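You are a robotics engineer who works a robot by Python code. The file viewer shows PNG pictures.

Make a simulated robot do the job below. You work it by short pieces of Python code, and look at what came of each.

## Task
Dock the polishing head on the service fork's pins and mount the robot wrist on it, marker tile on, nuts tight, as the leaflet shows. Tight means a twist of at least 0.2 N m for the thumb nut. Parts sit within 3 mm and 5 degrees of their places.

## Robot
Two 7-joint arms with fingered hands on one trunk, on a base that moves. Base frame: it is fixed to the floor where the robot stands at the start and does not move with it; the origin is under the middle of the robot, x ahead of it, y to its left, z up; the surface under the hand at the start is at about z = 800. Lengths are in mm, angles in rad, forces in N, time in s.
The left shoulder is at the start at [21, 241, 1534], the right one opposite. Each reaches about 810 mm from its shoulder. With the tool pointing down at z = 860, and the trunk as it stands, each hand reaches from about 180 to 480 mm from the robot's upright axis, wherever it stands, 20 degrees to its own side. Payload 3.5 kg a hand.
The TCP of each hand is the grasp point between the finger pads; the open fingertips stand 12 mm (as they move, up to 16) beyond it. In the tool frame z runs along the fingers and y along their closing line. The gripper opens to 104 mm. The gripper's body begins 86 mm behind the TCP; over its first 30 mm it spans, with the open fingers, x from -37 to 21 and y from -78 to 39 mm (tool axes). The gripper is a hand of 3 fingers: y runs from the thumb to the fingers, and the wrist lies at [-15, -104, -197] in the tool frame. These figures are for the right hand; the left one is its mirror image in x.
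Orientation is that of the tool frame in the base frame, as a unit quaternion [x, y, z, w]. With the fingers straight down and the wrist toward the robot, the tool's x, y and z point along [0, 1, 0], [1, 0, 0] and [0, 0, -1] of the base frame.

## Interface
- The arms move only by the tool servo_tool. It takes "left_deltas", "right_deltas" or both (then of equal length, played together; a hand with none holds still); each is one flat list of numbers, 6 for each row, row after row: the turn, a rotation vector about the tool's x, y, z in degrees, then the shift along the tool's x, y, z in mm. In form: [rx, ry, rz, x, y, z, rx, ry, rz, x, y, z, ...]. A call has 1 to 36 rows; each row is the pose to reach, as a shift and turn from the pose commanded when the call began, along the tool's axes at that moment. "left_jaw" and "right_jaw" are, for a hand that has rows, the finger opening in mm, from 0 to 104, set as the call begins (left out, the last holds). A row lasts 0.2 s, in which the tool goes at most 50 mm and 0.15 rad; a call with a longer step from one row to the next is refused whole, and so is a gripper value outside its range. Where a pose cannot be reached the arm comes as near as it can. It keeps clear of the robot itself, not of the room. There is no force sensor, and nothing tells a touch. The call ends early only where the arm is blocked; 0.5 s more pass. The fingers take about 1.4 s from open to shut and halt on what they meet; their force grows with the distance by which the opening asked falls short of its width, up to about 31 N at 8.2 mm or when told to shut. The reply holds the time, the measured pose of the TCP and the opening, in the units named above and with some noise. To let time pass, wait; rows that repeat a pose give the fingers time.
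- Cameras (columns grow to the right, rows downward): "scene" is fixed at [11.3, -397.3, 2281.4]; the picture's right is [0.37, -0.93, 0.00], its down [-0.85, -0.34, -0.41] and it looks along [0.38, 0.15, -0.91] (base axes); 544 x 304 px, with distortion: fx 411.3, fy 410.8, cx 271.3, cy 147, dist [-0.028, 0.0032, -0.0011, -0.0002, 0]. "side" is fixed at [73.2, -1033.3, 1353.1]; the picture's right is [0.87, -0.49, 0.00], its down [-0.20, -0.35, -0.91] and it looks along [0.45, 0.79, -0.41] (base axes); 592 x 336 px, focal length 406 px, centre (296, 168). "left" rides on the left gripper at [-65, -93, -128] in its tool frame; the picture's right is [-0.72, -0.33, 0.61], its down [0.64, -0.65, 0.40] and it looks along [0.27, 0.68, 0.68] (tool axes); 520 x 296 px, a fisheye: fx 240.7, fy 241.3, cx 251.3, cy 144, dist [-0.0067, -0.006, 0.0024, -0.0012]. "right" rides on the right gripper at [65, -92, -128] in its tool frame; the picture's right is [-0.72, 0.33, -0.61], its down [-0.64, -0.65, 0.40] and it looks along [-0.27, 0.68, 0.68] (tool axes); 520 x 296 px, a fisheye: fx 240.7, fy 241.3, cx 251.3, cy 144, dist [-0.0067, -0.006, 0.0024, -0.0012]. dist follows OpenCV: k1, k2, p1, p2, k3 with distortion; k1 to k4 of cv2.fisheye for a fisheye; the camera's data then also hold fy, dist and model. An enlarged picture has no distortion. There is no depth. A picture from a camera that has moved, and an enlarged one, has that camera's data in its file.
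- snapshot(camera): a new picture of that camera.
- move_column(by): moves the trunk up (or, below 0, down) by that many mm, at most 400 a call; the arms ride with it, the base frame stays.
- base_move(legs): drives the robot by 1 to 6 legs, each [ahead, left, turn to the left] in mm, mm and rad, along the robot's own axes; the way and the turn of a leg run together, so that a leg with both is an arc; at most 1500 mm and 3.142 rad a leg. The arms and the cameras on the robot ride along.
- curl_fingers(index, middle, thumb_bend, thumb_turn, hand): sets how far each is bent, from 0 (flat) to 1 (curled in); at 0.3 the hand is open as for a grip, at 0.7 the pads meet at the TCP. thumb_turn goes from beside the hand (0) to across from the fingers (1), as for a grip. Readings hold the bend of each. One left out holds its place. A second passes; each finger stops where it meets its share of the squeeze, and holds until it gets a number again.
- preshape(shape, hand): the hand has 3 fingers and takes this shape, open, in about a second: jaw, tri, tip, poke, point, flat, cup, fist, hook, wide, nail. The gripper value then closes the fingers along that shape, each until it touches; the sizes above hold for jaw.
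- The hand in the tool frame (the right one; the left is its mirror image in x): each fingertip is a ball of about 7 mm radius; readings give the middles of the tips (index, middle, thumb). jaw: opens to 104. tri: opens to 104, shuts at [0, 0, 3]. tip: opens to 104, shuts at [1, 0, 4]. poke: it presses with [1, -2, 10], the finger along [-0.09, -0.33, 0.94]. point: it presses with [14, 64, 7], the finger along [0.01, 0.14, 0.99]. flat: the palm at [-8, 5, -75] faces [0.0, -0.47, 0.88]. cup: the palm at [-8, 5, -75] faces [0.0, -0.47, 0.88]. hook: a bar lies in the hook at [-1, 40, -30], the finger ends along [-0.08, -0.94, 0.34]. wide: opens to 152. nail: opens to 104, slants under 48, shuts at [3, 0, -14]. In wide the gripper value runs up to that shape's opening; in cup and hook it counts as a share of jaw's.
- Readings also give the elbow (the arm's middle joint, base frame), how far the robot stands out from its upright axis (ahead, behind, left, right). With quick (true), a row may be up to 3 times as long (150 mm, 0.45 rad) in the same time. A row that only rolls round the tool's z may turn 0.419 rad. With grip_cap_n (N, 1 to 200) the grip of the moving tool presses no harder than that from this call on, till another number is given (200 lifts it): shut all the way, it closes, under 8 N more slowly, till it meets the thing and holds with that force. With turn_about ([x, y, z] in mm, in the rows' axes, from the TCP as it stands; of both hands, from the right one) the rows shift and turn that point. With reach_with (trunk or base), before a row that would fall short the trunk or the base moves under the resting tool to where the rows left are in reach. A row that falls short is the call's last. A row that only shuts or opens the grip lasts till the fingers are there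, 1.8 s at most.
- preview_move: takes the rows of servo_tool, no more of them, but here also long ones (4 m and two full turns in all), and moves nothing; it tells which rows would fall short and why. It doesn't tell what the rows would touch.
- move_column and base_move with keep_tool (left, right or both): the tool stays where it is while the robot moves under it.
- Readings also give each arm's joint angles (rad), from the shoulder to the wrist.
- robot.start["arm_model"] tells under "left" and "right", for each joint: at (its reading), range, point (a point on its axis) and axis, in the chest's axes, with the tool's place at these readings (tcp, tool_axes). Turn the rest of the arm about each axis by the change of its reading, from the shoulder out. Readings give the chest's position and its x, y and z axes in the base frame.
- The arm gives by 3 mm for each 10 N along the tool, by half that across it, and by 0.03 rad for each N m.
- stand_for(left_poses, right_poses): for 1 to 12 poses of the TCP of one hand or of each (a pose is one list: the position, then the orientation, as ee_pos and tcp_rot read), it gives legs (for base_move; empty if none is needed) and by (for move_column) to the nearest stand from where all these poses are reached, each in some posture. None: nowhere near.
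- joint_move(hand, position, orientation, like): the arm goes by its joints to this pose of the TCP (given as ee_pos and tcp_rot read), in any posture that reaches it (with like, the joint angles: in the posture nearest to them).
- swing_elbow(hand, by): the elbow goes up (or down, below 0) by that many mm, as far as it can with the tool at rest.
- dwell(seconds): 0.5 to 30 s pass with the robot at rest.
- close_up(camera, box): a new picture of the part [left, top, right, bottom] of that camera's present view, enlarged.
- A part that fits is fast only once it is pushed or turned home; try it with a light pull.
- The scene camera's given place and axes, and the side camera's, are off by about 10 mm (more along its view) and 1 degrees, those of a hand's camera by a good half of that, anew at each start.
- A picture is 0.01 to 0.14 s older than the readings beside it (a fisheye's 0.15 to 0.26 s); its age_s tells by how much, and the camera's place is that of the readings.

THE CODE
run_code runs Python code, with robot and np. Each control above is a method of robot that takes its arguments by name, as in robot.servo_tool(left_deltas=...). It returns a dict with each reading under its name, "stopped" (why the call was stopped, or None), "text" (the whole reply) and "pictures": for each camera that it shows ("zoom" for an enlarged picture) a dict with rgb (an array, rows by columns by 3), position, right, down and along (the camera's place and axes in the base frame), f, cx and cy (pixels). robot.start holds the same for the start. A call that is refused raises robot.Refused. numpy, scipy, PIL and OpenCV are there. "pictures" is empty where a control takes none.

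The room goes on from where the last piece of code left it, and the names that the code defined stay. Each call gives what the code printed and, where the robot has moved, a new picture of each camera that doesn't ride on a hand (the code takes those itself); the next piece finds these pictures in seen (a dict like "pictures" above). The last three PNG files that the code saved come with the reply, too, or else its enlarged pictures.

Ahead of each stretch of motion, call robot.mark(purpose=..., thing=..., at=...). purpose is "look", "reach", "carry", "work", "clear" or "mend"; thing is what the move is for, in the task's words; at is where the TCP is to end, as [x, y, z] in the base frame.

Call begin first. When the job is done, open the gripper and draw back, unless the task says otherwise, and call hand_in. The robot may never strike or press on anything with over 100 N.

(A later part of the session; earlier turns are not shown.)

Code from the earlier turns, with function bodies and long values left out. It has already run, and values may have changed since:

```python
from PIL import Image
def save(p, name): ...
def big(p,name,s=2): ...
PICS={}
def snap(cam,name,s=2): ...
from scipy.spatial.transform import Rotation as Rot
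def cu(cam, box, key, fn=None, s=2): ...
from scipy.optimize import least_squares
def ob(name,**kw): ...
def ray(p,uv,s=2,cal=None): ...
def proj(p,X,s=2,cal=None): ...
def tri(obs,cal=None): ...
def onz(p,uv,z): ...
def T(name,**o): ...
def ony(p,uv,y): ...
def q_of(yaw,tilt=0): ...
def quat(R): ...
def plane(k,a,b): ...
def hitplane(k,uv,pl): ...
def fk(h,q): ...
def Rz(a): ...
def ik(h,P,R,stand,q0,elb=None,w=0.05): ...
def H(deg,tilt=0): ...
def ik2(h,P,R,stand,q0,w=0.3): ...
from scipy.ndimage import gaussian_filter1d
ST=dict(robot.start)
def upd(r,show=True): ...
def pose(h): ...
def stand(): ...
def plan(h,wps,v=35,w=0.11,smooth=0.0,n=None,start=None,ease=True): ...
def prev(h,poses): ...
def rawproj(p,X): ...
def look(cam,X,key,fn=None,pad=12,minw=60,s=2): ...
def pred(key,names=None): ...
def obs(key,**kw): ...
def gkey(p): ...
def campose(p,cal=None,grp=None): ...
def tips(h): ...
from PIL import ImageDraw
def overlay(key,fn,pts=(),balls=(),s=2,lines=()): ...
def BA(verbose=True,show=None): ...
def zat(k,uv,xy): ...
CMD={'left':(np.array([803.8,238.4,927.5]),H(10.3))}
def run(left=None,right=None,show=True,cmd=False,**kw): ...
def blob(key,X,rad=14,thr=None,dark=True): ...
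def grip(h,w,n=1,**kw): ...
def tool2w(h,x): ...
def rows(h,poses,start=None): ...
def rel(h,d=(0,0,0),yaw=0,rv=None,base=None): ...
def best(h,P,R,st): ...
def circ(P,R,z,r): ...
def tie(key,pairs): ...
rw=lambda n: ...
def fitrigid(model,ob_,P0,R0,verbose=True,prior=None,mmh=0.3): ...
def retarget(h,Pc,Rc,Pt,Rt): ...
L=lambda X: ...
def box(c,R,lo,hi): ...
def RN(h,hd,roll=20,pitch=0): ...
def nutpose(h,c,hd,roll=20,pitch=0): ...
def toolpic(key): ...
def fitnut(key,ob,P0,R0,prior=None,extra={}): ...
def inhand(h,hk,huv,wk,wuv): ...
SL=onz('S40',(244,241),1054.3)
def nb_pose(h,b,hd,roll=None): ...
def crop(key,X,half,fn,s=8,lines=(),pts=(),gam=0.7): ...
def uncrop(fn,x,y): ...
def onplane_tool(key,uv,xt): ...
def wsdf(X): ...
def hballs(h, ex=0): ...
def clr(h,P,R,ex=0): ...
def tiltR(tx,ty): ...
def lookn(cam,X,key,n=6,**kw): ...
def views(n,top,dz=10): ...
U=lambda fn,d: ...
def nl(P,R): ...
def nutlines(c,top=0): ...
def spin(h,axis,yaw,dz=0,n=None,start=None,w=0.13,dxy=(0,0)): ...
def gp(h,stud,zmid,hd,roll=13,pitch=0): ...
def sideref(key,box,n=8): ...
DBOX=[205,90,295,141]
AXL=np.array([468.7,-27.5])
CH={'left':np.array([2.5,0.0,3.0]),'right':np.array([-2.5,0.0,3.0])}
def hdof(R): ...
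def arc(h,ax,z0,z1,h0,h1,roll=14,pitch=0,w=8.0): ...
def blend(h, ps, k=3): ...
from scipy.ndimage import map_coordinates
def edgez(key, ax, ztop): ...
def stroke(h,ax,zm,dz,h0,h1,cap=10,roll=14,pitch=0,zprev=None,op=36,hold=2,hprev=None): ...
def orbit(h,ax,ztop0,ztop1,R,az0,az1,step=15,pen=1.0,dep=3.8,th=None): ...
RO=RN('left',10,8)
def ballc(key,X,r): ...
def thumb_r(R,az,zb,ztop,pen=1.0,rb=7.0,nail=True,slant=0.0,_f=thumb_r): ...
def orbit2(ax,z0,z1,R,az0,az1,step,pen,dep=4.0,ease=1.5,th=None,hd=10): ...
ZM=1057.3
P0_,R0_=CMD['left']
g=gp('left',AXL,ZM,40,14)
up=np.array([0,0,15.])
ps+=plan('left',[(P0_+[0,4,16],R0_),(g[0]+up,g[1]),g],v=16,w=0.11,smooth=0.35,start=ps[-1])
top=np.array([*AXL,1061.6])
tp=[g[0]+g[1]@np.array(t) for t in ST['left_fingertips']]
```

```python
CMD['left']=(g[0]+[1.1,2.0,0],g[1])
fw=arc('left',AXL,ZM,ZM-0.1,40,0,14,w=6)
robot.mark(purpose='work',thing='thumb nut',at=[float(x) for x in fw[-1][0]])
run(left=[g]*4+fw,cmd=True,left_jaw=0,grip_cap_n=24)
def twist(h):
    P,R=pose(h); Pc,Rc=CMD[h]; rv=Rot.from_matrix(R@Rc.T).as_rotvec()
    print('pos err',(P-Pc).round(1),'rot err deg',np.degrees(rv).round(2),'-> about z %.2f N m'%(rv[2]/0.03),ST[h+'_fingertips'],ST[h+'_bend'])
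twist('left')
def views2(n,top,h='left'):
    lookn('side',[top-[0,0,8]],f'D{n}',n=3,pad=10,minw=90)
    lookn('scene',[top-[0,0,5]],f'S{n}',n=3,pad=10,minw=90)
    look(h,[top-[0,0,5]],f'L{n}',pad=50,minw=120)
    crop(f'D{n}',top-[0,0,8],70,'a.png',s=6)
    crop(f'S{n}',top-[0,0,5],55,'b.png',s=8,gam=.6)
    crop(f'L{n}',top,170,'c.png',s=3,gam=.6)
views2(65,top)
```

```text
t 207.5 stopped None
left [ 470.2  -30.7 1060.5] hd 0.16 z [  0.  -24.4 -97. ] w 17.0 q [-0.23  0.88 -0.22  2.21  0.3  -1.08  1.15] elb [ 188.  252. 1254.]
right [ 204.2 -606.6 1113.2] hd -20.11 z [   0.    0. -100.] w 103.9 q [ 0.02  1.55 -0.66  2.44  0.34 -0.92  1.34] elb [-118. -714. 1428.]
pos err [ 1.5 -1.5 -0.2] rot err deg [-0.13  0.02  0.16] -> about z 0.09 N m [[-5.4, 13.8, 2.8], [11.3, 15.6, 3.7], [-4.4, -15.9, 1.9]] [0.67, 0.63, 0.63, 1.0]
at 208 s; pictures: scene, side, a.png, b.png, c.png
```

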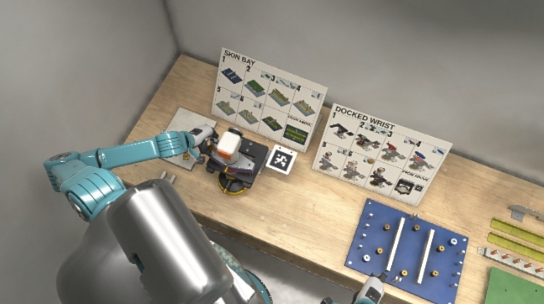

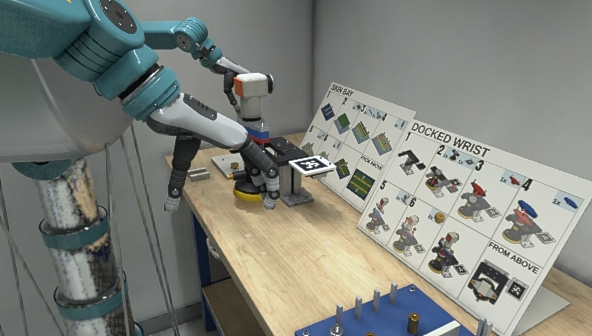

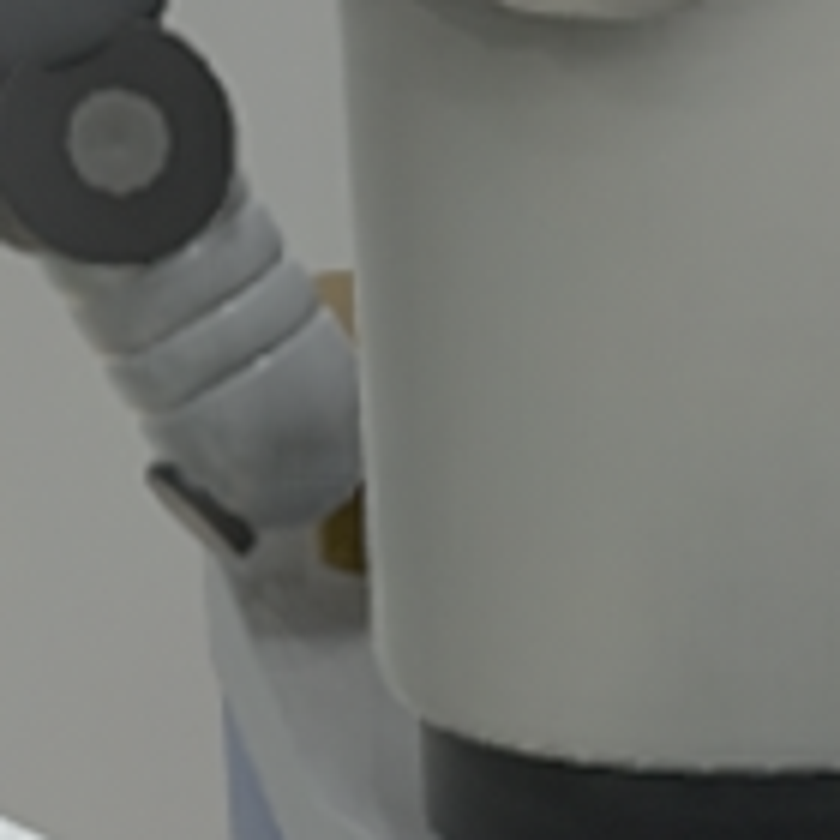

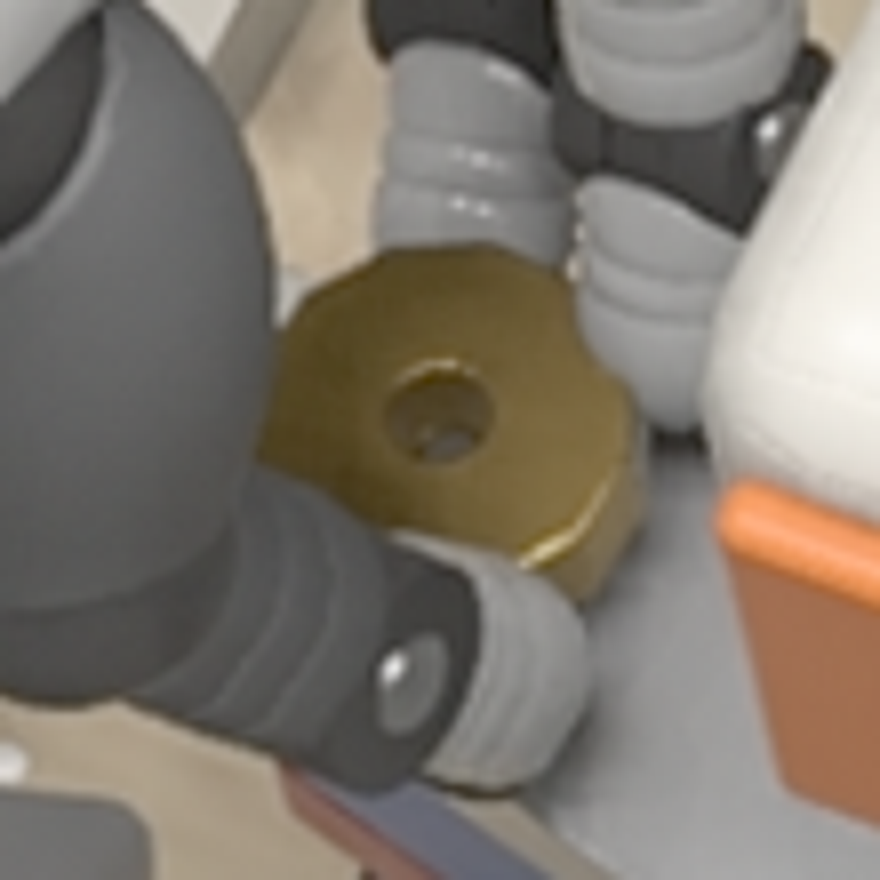

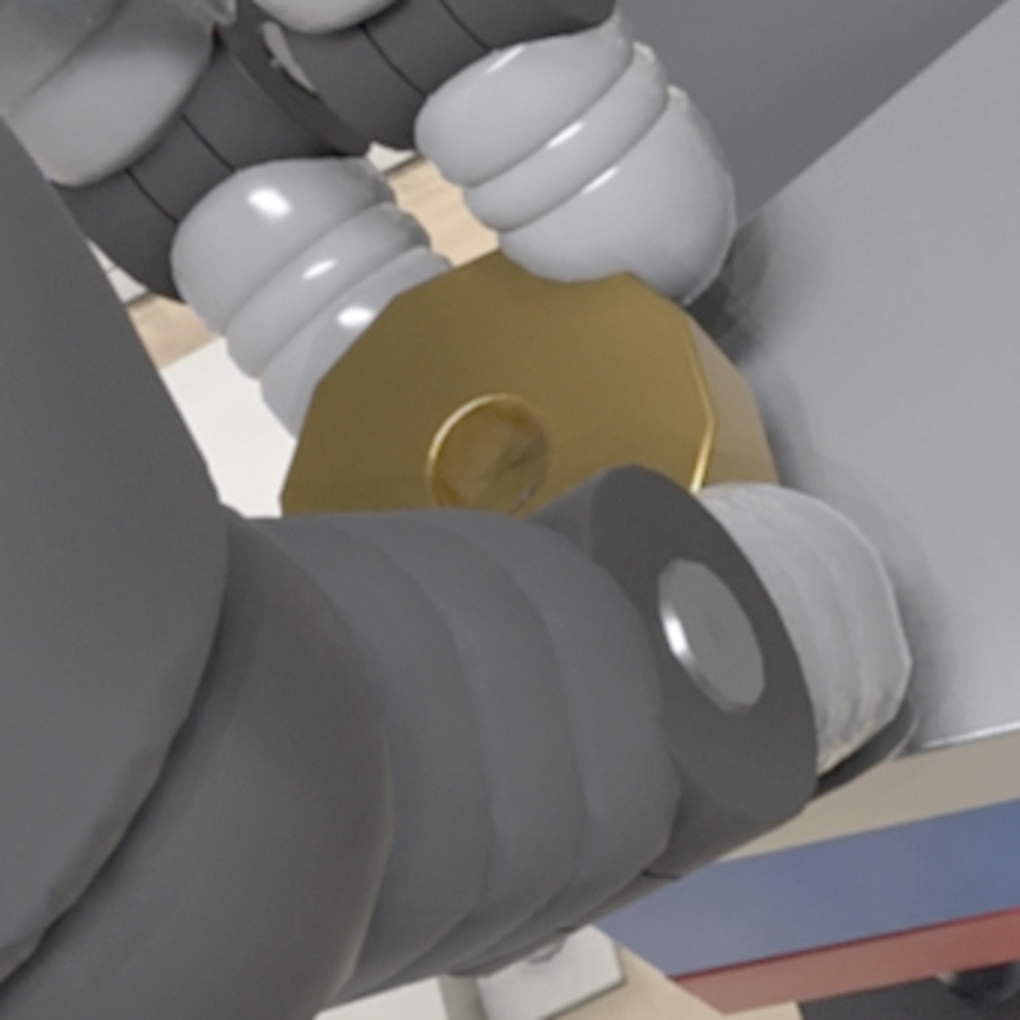

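```python
def nutang(key,top,h='left',show=None):
    # angle (mod 30 deg) of the nut's corners from the outline of its top face in a hand-camera picture
    p=PICS[key]; a=np.asarray(p['rgb'],float); yel=gaussian_filter(np.clip((a[...,0]-a[...,2])/(a.sum(2)/3+20),-1,1),1.0)
    o,_=campose(p); v=top-o; a0=np.arctan2(v[1],v[0]); best=None
    ang=a0+np.radians(np.arange(-75,76,1.5)); rr=np.arange(8,18,0.05); E=[]
    for t in ang:
        X=top+np.outer(rr,[np.cos(t),np.sin(t),0]); uv=proj(key,X,1); pr=map_coordinates(yel,[uv[:,1],uv[:,0]],order=1)
        if pr[:10].mean()<0.25: continue
        g=-np.gradient(gaussian_filter1d(pr,2)); i=g.argmax(); E.append(top[:2]+rr[i]*np.array([np.cos(t),np.sin(t)]))
    E=np.array(E)
    def f(x):
        d=E-x[:2]; r=np.hypot(*d.T); t=(np.arctan2(d[:,1],d[:,0])-x[2])%(np.pi/6)-np.pi/12
        return np.append(r-x[3]*np.cos(np.pi/12)/np.cos(t),(x[3]-13.5)*.5)
    for a_ in np.radians(np.arange(0,30,5)):
      for dx,dy in ((0,0),(1.5,0),(-1.5,0),(0,1.5),(0,-1.5)):
        s=least_squares(f,[top[0]+dx,top[1]+dy,a_,13.5],loss='cauchy',f_scale=0.08)
        if best is None or s.cost<best.cost: best=s
    x=best.x; print(key,'corner angle %.1f'%(np.degrees(x[2])%30),'centre',(x[:2]-top[:2]).round(1),'R %.1f'%x[3],'inliers',(np.abs(best.fun)<.15).sum(),len(E))
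    if show: crop(key,top,170 if p['cam'] in('left','right') else 55,show,s=3 if p['cam'] in('left','right') else 8,gam=.6,lines=[[np.array([x[0]+x[3]*np.cos(x[2]+k*np.pi/6),x[1]+x[3]*np.sin(x[2]+k*np.pi/6),top[2]]) for k in range(13)]])
    return np.degrees(x[2])%30
from scipy.ndimage import gaussian_filter
nutang('L65',top,show='a.png'); nutang('S65',top)
fw=arc('left',AXL,ZM-.1,ZM-0.1,0,-20,14,w=6)
robot.mark(purpose='work',thing='thumb nut',at=[float(x) for x in fw[-1][0]])
run(left=fw,cmd=True); twist('left')
lookn('scene',[top-[0,0,5]],'S66',n=3,pad=10,minw=90); look('left',[top-[0,0,5]],'L66',pad=50,minw=120)
nutang('L66',top,show='c.png'); nutang('S66',top,show='b.png')
```

```text
L65 corner angle 8.2 centre [3.7 0.1] R 13.3 inliers 55 74
S65 corner angle 6.5 centre [1.2 1.2] R 11.4 inliers 51 101
t 208.8 stopped None
left [ 467.8  -32.1 1060.9] hd -19.70 z [ -8.3 -23.3 -96.9] w 17.1 q [-0.19  1.09 -0.29  2.12  0.62 -0.79  0.84] elb [ 218.  277. 1302.]
right [ 203.9 -606.5 1113.3] hd -20.11 z [   0.2    0.1 -100. ] w 103.9 q [ 0.02  1.55 -0.66  2.44  0.34 -0.92  1.34] elb [-118. -714. 1428.]
pos err [-0.3 -3.   0.2] rot err deg [-0.33  0.1   0.3 ] -> about z 0.17 N m [[-5.4, 13.8, 2.8], [11.3, 15.6, 3.7], [-2.1, -15.9, 3.7]] [0.67, 0.63, 0.63, 1.0]
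L66 corner angle 19.6 centre [2.4 0.5] R 13.5 inliers 57 81
S66 corner angle 21.5 centre [-0.   0.1] R 13.1 inliers 86 101
at 209 s; pictures: scene, side, a.png, c.png, b.png
```

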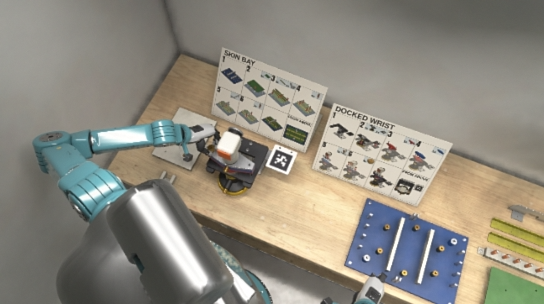

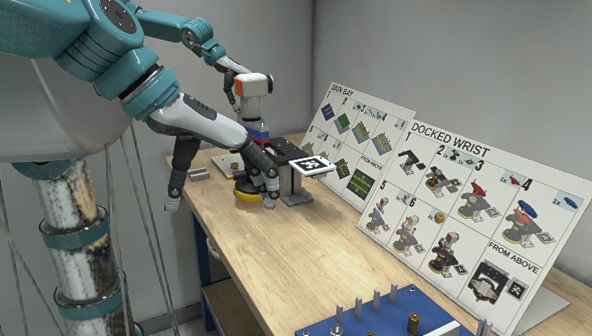

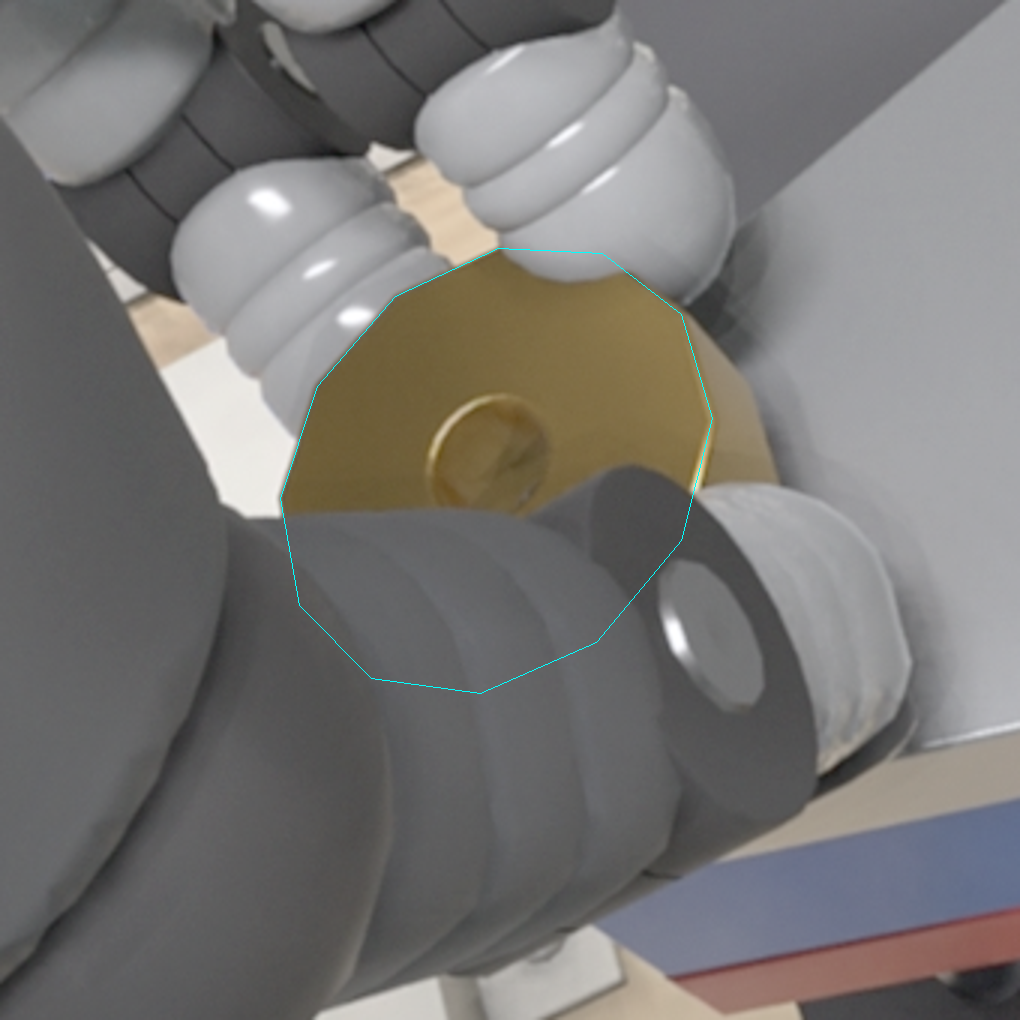

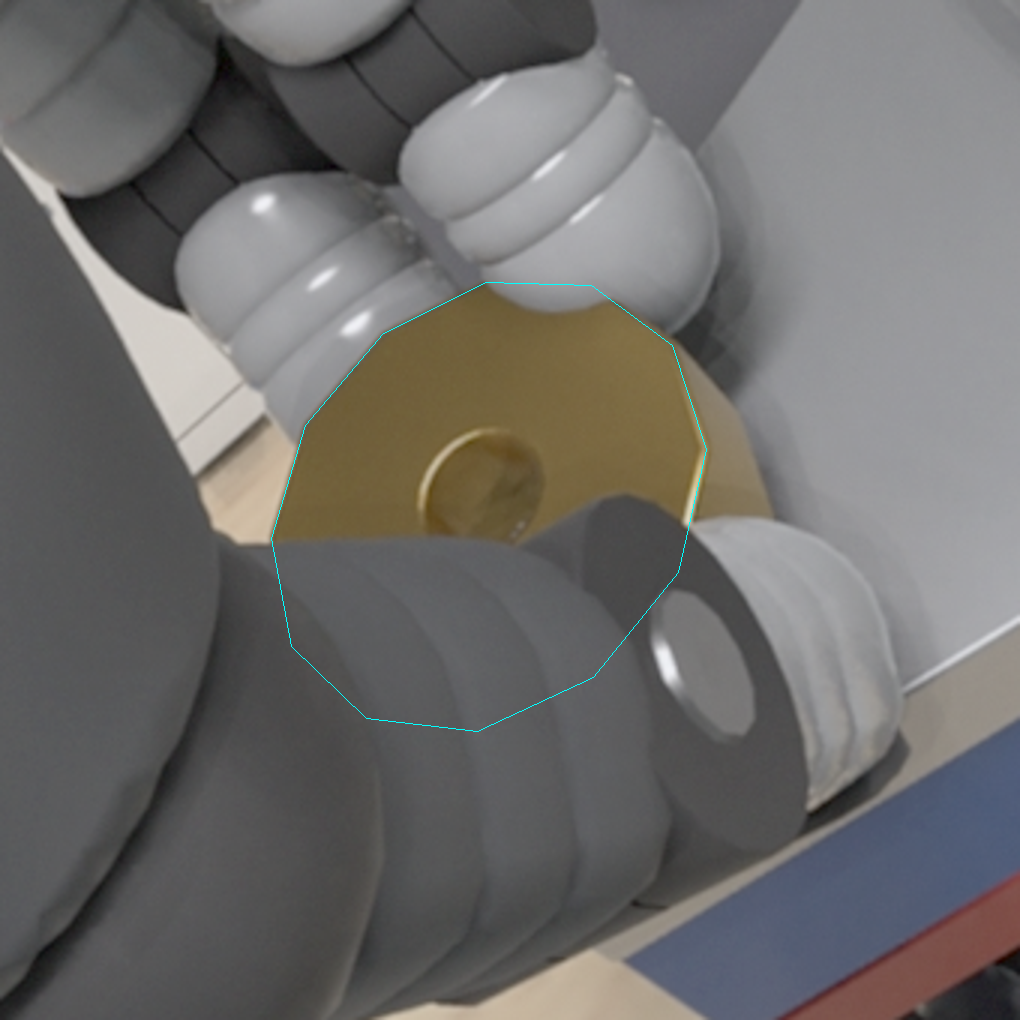

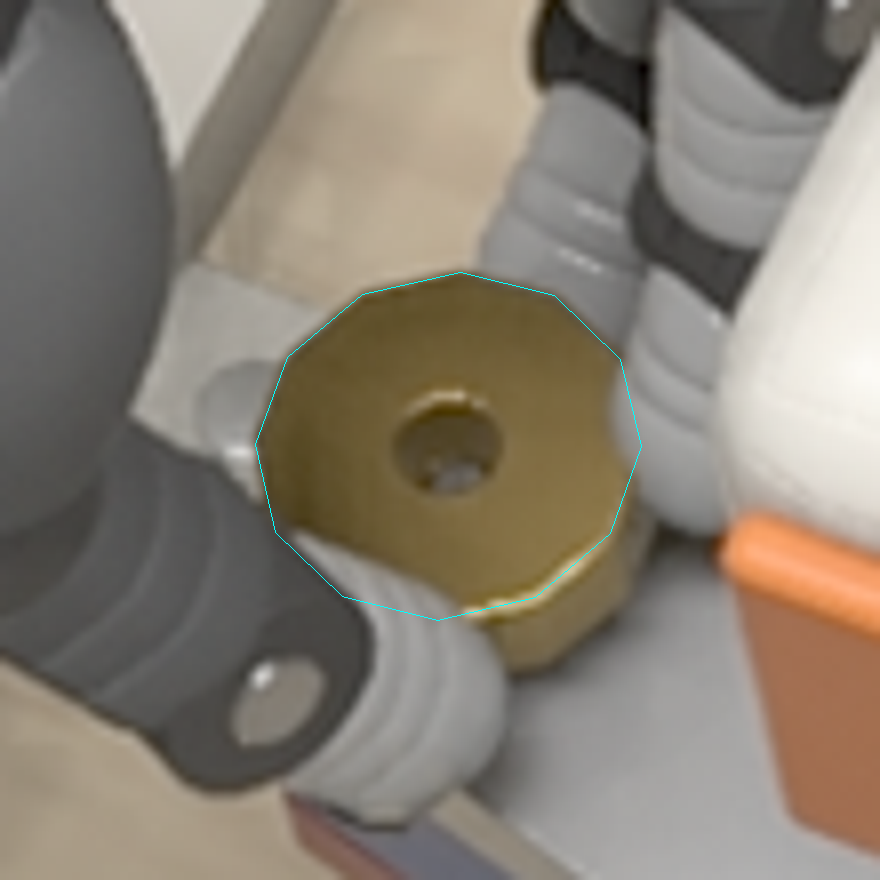

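```python
CH['left']=np.array([4.0,0.0,3.0]); CH['right']=np.array([-4.0,0.0,3.0])
fw=arc('left',AXL,ZM-.1,ZM-0.3,-20,-37,14,w=6)
robot.mark(purpose='work',thing='thumb nut',at=[float(x) for x in fw[-1][0]])
run(left=fw,cmd=True); twist('left')
look('left',[top-[0,0,5]],'L67',pad=50,minw=120)
nutang('L67',top,show='c.png')
sideref('Dr9',DBOX); print(edgez('Dr9',AXL,1061.2))
crop('Dr9',SL+[-8,0,0],45,'a.png',s=10,gam=.6,lines=[circ(np.array([*AXL,1044.0]),np.eye(3),0,8)])
big(PICS['Dr9'],'b.png',2)
```

```text
t 209.9 stopped None
left [ 465.7  -32.  1060.9] hd -36.98 z [-15.1 -19.9 -96.8] w 17.5 q [-0.02  1.22 -0.47  2.    1.04 -0.62  0.36] elb [ 246.  284. 1337.]
right [ 203.8 -606.2 1113.4] hd -20.04 z [   0.    0. -100.] w 103.9 q [ 0.02  1.55 -0.66  2.44  0.34 -0.92  1.34] elb [-118. -714. 1428.]
pos err [-1.1 -2.   0. ] rot err deg [-0.36  0.32  0.02] -> about z 0.01 N m [[-5.5, 12.0, 3.2], [12.3, 15.8, 3.3], [-2.5, -15.9, 2.0]] [0.68, 0.63, 0.62, 1.0]
L67 corner angle 3.2 centre [4.5 0.1] R 13.8 inliers 53 80
[1045.14, 1061.51]
at 210 s; pictures: scene, side, c.png, a.png, b.png
```

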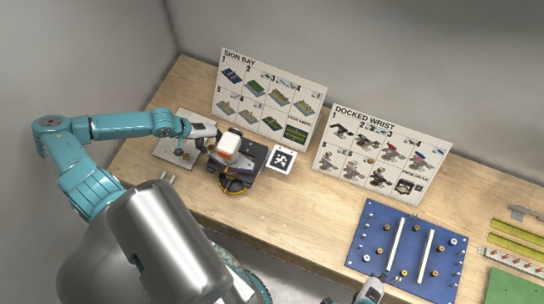

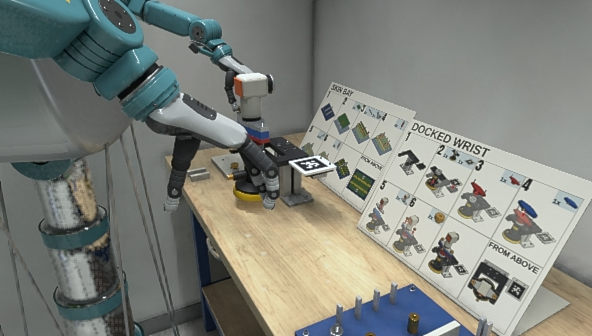

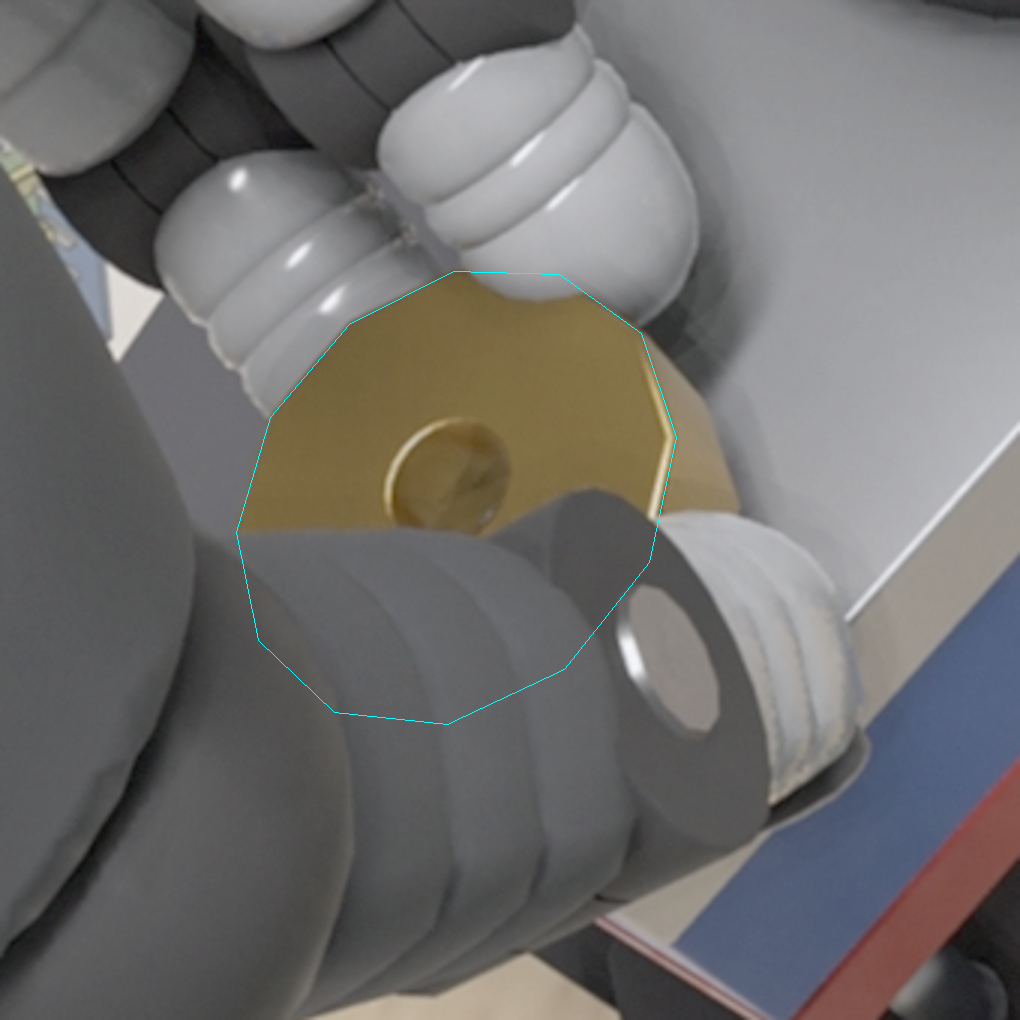

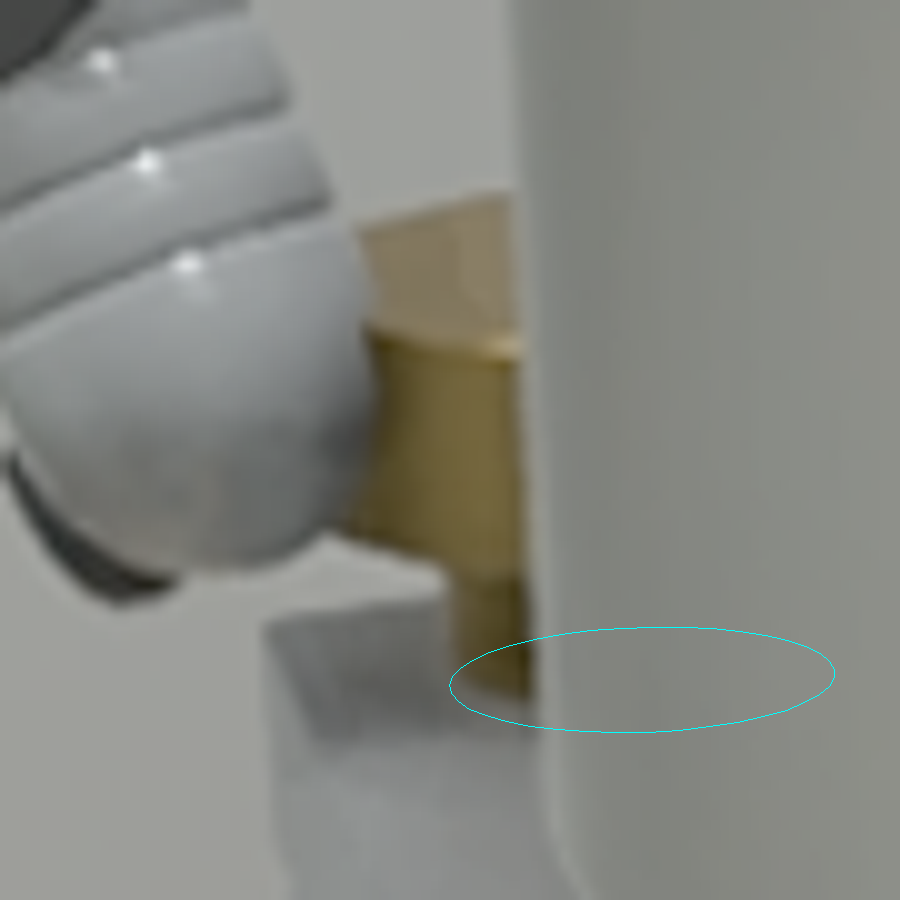

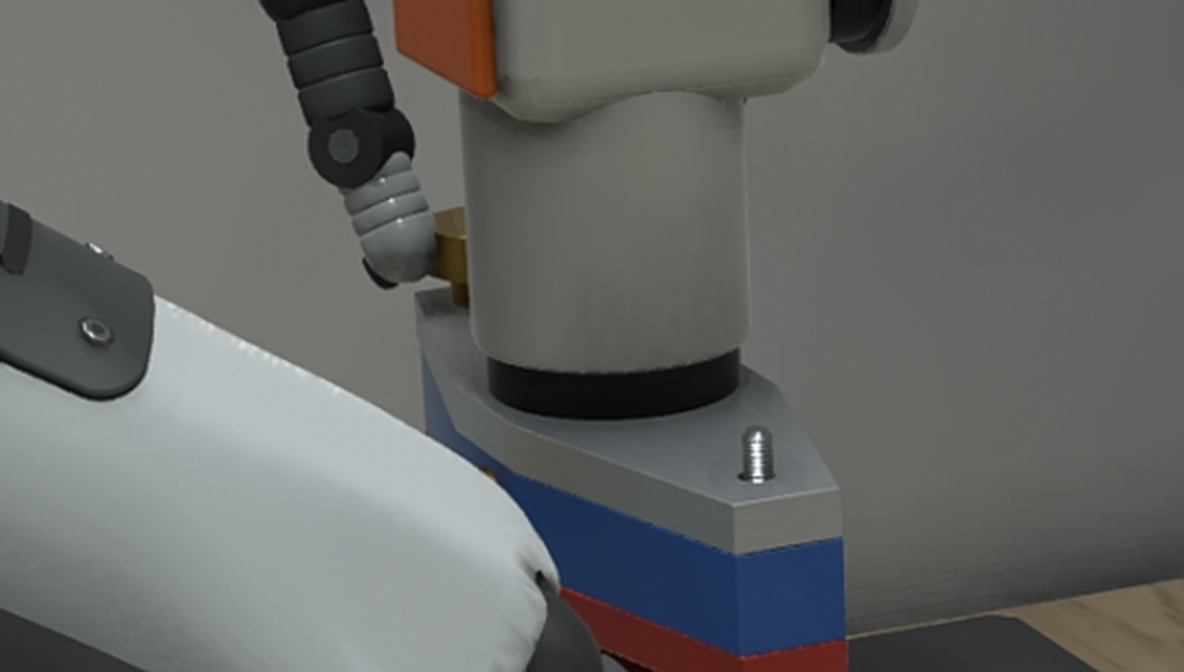

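```python
CH['left']=np.array([1.5,0.0,3.0]); CH['right']=np.array([-1.5,0.0,3.0])
ZM=1057.0
def regrip(h,ax,zm,h0,roll=14,op=37,pitch=0,hold=2):
    back=arc(h,ax,zm,zm,hdof(CMD[h][1]),h0,roll,pitch)
    robot.mark(purpose='work',thing='thumb nut',at=[float(x) for x in back[-1][0]])
    r=run(**{h:[CMD[h]]*hold+back,h+'_jaw':op},cmd=True,show=False); print('open: stopped',r['stopped'],'err',(pose(h)[0]-CMD[h][0]).round(1))
def turn(h,ax,zm,h1,cap=None,roll=14,pitch=0,w=7,hold=3):
    fw=arc(h,ax,zm,zm,hdof(CMD[h][1]),h1,roll,pitch,w=w)
    robot.mark(purpose='work',thing='thumb nut',at=[float(x) for x in fw[-1][0]])
    if cap: r=run(**{h:[CMD[h]]*hold+fw,h+'_jaw':0},cmd=True,grip_cap_n=cap,show=False)
    else: r=run(**{h:fw},cmd=True,show=False)
    print('t',r['time_s'],'stopped',r['stopped'],'hd %.1f'%hdof(pose(h)[1])); twist(h)
regrip('left',AXL,ZM,41)
turn('left',AXL,ZM,-12,cap=24)
look('left',[top-[0,0,5]],'L68',pad=50,minw=120); nutang('L68',top,show='c.png')
sideref('Dr10',DBOX); print(edgez('Dr10',AXL,1061.2))
crop('Dr10',SL+[-8,0,0],45,'a.png',s=10,gam=.6,lines=[circ(np.array([*AXL,1044.0]),np.eye(3),0,8)])
```

```text
open: stopped None err [0.7 0.6 1.2]
t 217.7 stopped None hd -12.6
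pos err [ 1.3 -7.1  0.5] rot err deg [-0.47  0.06 -0.6 ] -> about z -0.35 N m [[-6.3, 4.1, 2.0], [10.2, 13.0, 4.7], [-7.1, -4.6, -0.1]] [0.72, 0.65, 0.68, 0.99]
Traceback (most recent call last):
  File "code124", line 15, in <module>
    look('left',[top-[0,0,5]],'L68',pad=50,minw=120); nutang('L68',top,show='c.png')
                                                      ~~~~~~^^^^^^^^^^^^^^^^^^^^^^^^
  File "code122", line 16, in nutang
    s=least_squares(f,[top[0]+dx,top[1]+dy,a_,13.5],loss='cauchy',f_scale=0.08)
  File "code122", line 12, in f
    d=E-x[:2]; r=np.hypot(*d.T); t=(np.arctan2(d[:,1],d[:,0])-x[2])%(np.pi/6)-np.pi/12
      ~^~~~~~
ValueError: operands could not be broadcast together with shapes (0,) (2,)
at 218 s; pictures: scene, side, 686_zoom.png
```

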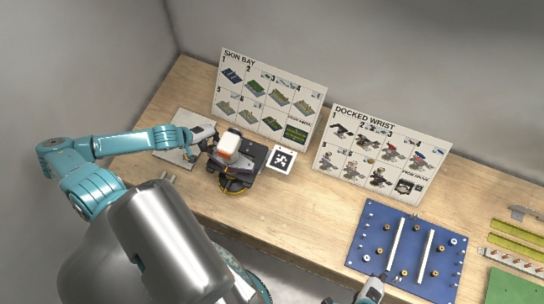

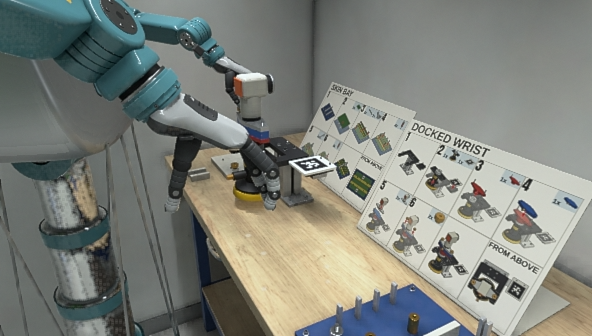

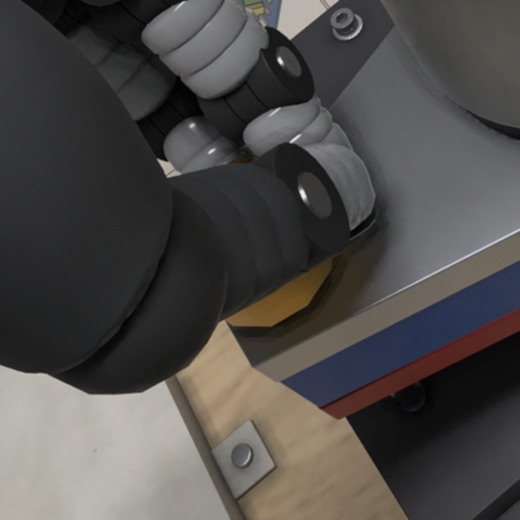

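```python
sideref('Dr10',DBOX); print(edgez('Dr10',AXL,1061.2))
big(PICS['Dr10'],'a.png',2)
lookn('scene',[top-[0,0,5]],'S68',n=3,pad=10,minw=90); big(PICS['S68'],'b.png',2)
crop('S68',top-[0,0,5],55,'c.png',s=8,gam=.6,lines=nutlines(top)[:1])
```

```text
[1045.15, 1059.96]
at 218 s; pictures: a.png, b.png, c.png
```

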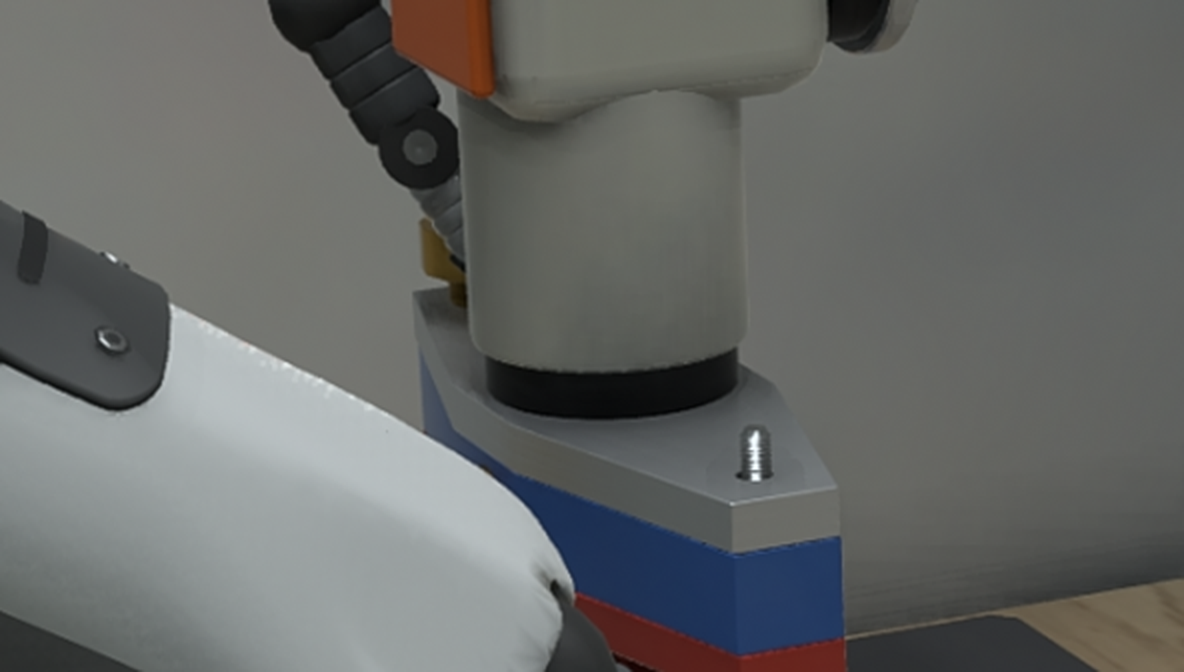

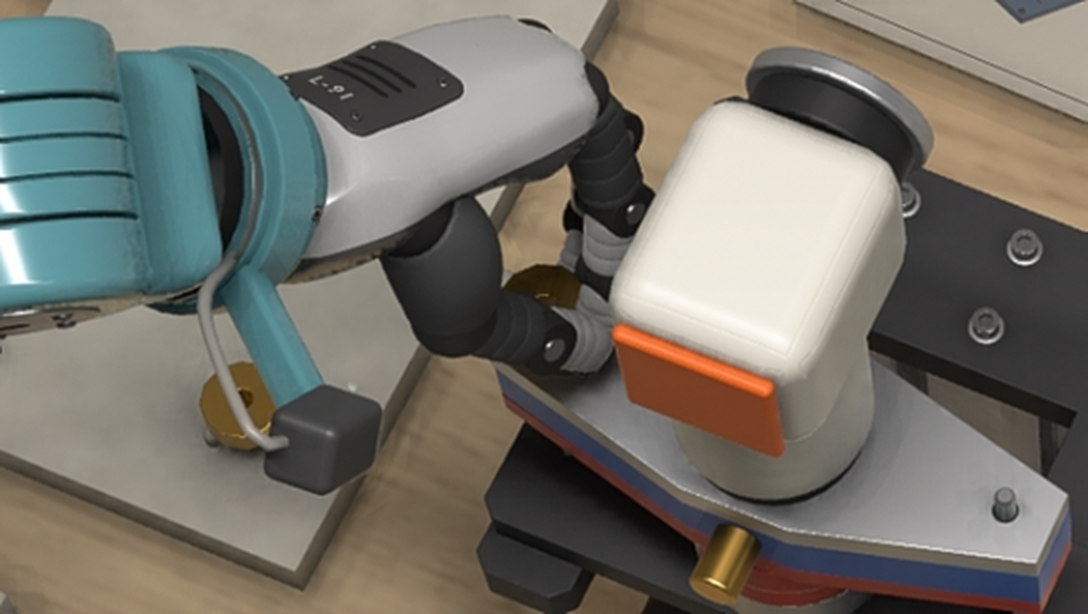

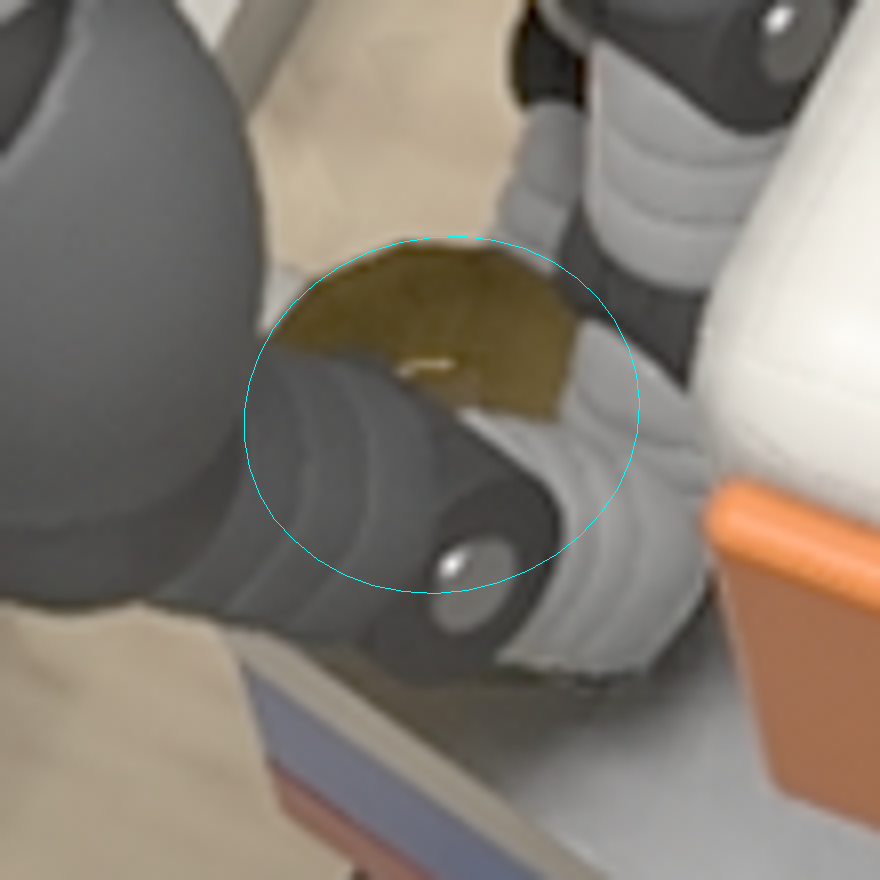

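```python
import cv2
BOXES=[[x,y,x+130,y+130] for y in (10,150) for x in (20,135,250,365)]
def grab(h,n=2):
    out=[]
    for b in BOXES:
        acc=[]
        for i in range(n):
            r=robot.close_up(camera=h,box=b); p=dict(r['pictures']['zoom']); acc.append(np.asarray(p['rgb'],float))
        p['rgb']=np.mean(acc,0); p['cam']=h; out.append(p)
    return out
def sheet(G,fn,marks=None):
    W=Image.new('RGB',(4*390,2*390))
    for i,p in enumerate(G):
        im=Image.fromarray(np.asarray(p['rgb']).astype(np.uint8)); sc=390/max(im.size); 
        if marks is not None:
            d=ImageDraw.Draw(im)
            for (j,u,v,ok) in marks:
                if j==i: d.ellipse([u-3,v-3,u+3,v+3],outline=(0,255,0) if ok else (255,0,0))
        W.paste(im.resize((int(im.width*sc),int(im.height*sc))),((i%4)*390,(i//4)*390))
    W.save(fn)
GA=grab('left'); GAr=grab('right'); STA=dict(ST)
print([(p['rgb'].shape,round(p['f']),round(p['cx']),round(p['cy'])) for p in GA]); print([np.round(p['along'],2) for p in GA])
sheet(GA,'a.png'); sheet(GAr,'b.png')
```

```text
[((520, 520, 3), 244, 524, 524), ((520, 520, 3), 773, 467, 532), ((520, 520, 3), 754, 6, 532), ((520, 520, 3), 244, -5, 524), ((520, 520, 3), 246, 526, -7), ((520, 520, 3), 768, 466, -20), ((520, 520, 3), 748, 7, -19), ((520, 520, 3), 246, -7, -7)]
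[array([ 0.69, -0.06, -0.72]), array([ 0.69, -0.06, -0.72]), array([ 0.69, -0.06, -0.72]), array([ 0.69, -0.06, -0.72]), array([ 0.69, -0.06, -0.72]), array([ 0.69, -0.06, -0.72]), array([ 0.69, -0.06, -0.72]), array([ 0.69, -0.06, -0.72])]
at 218 s; pictures: a.png, b.png
```

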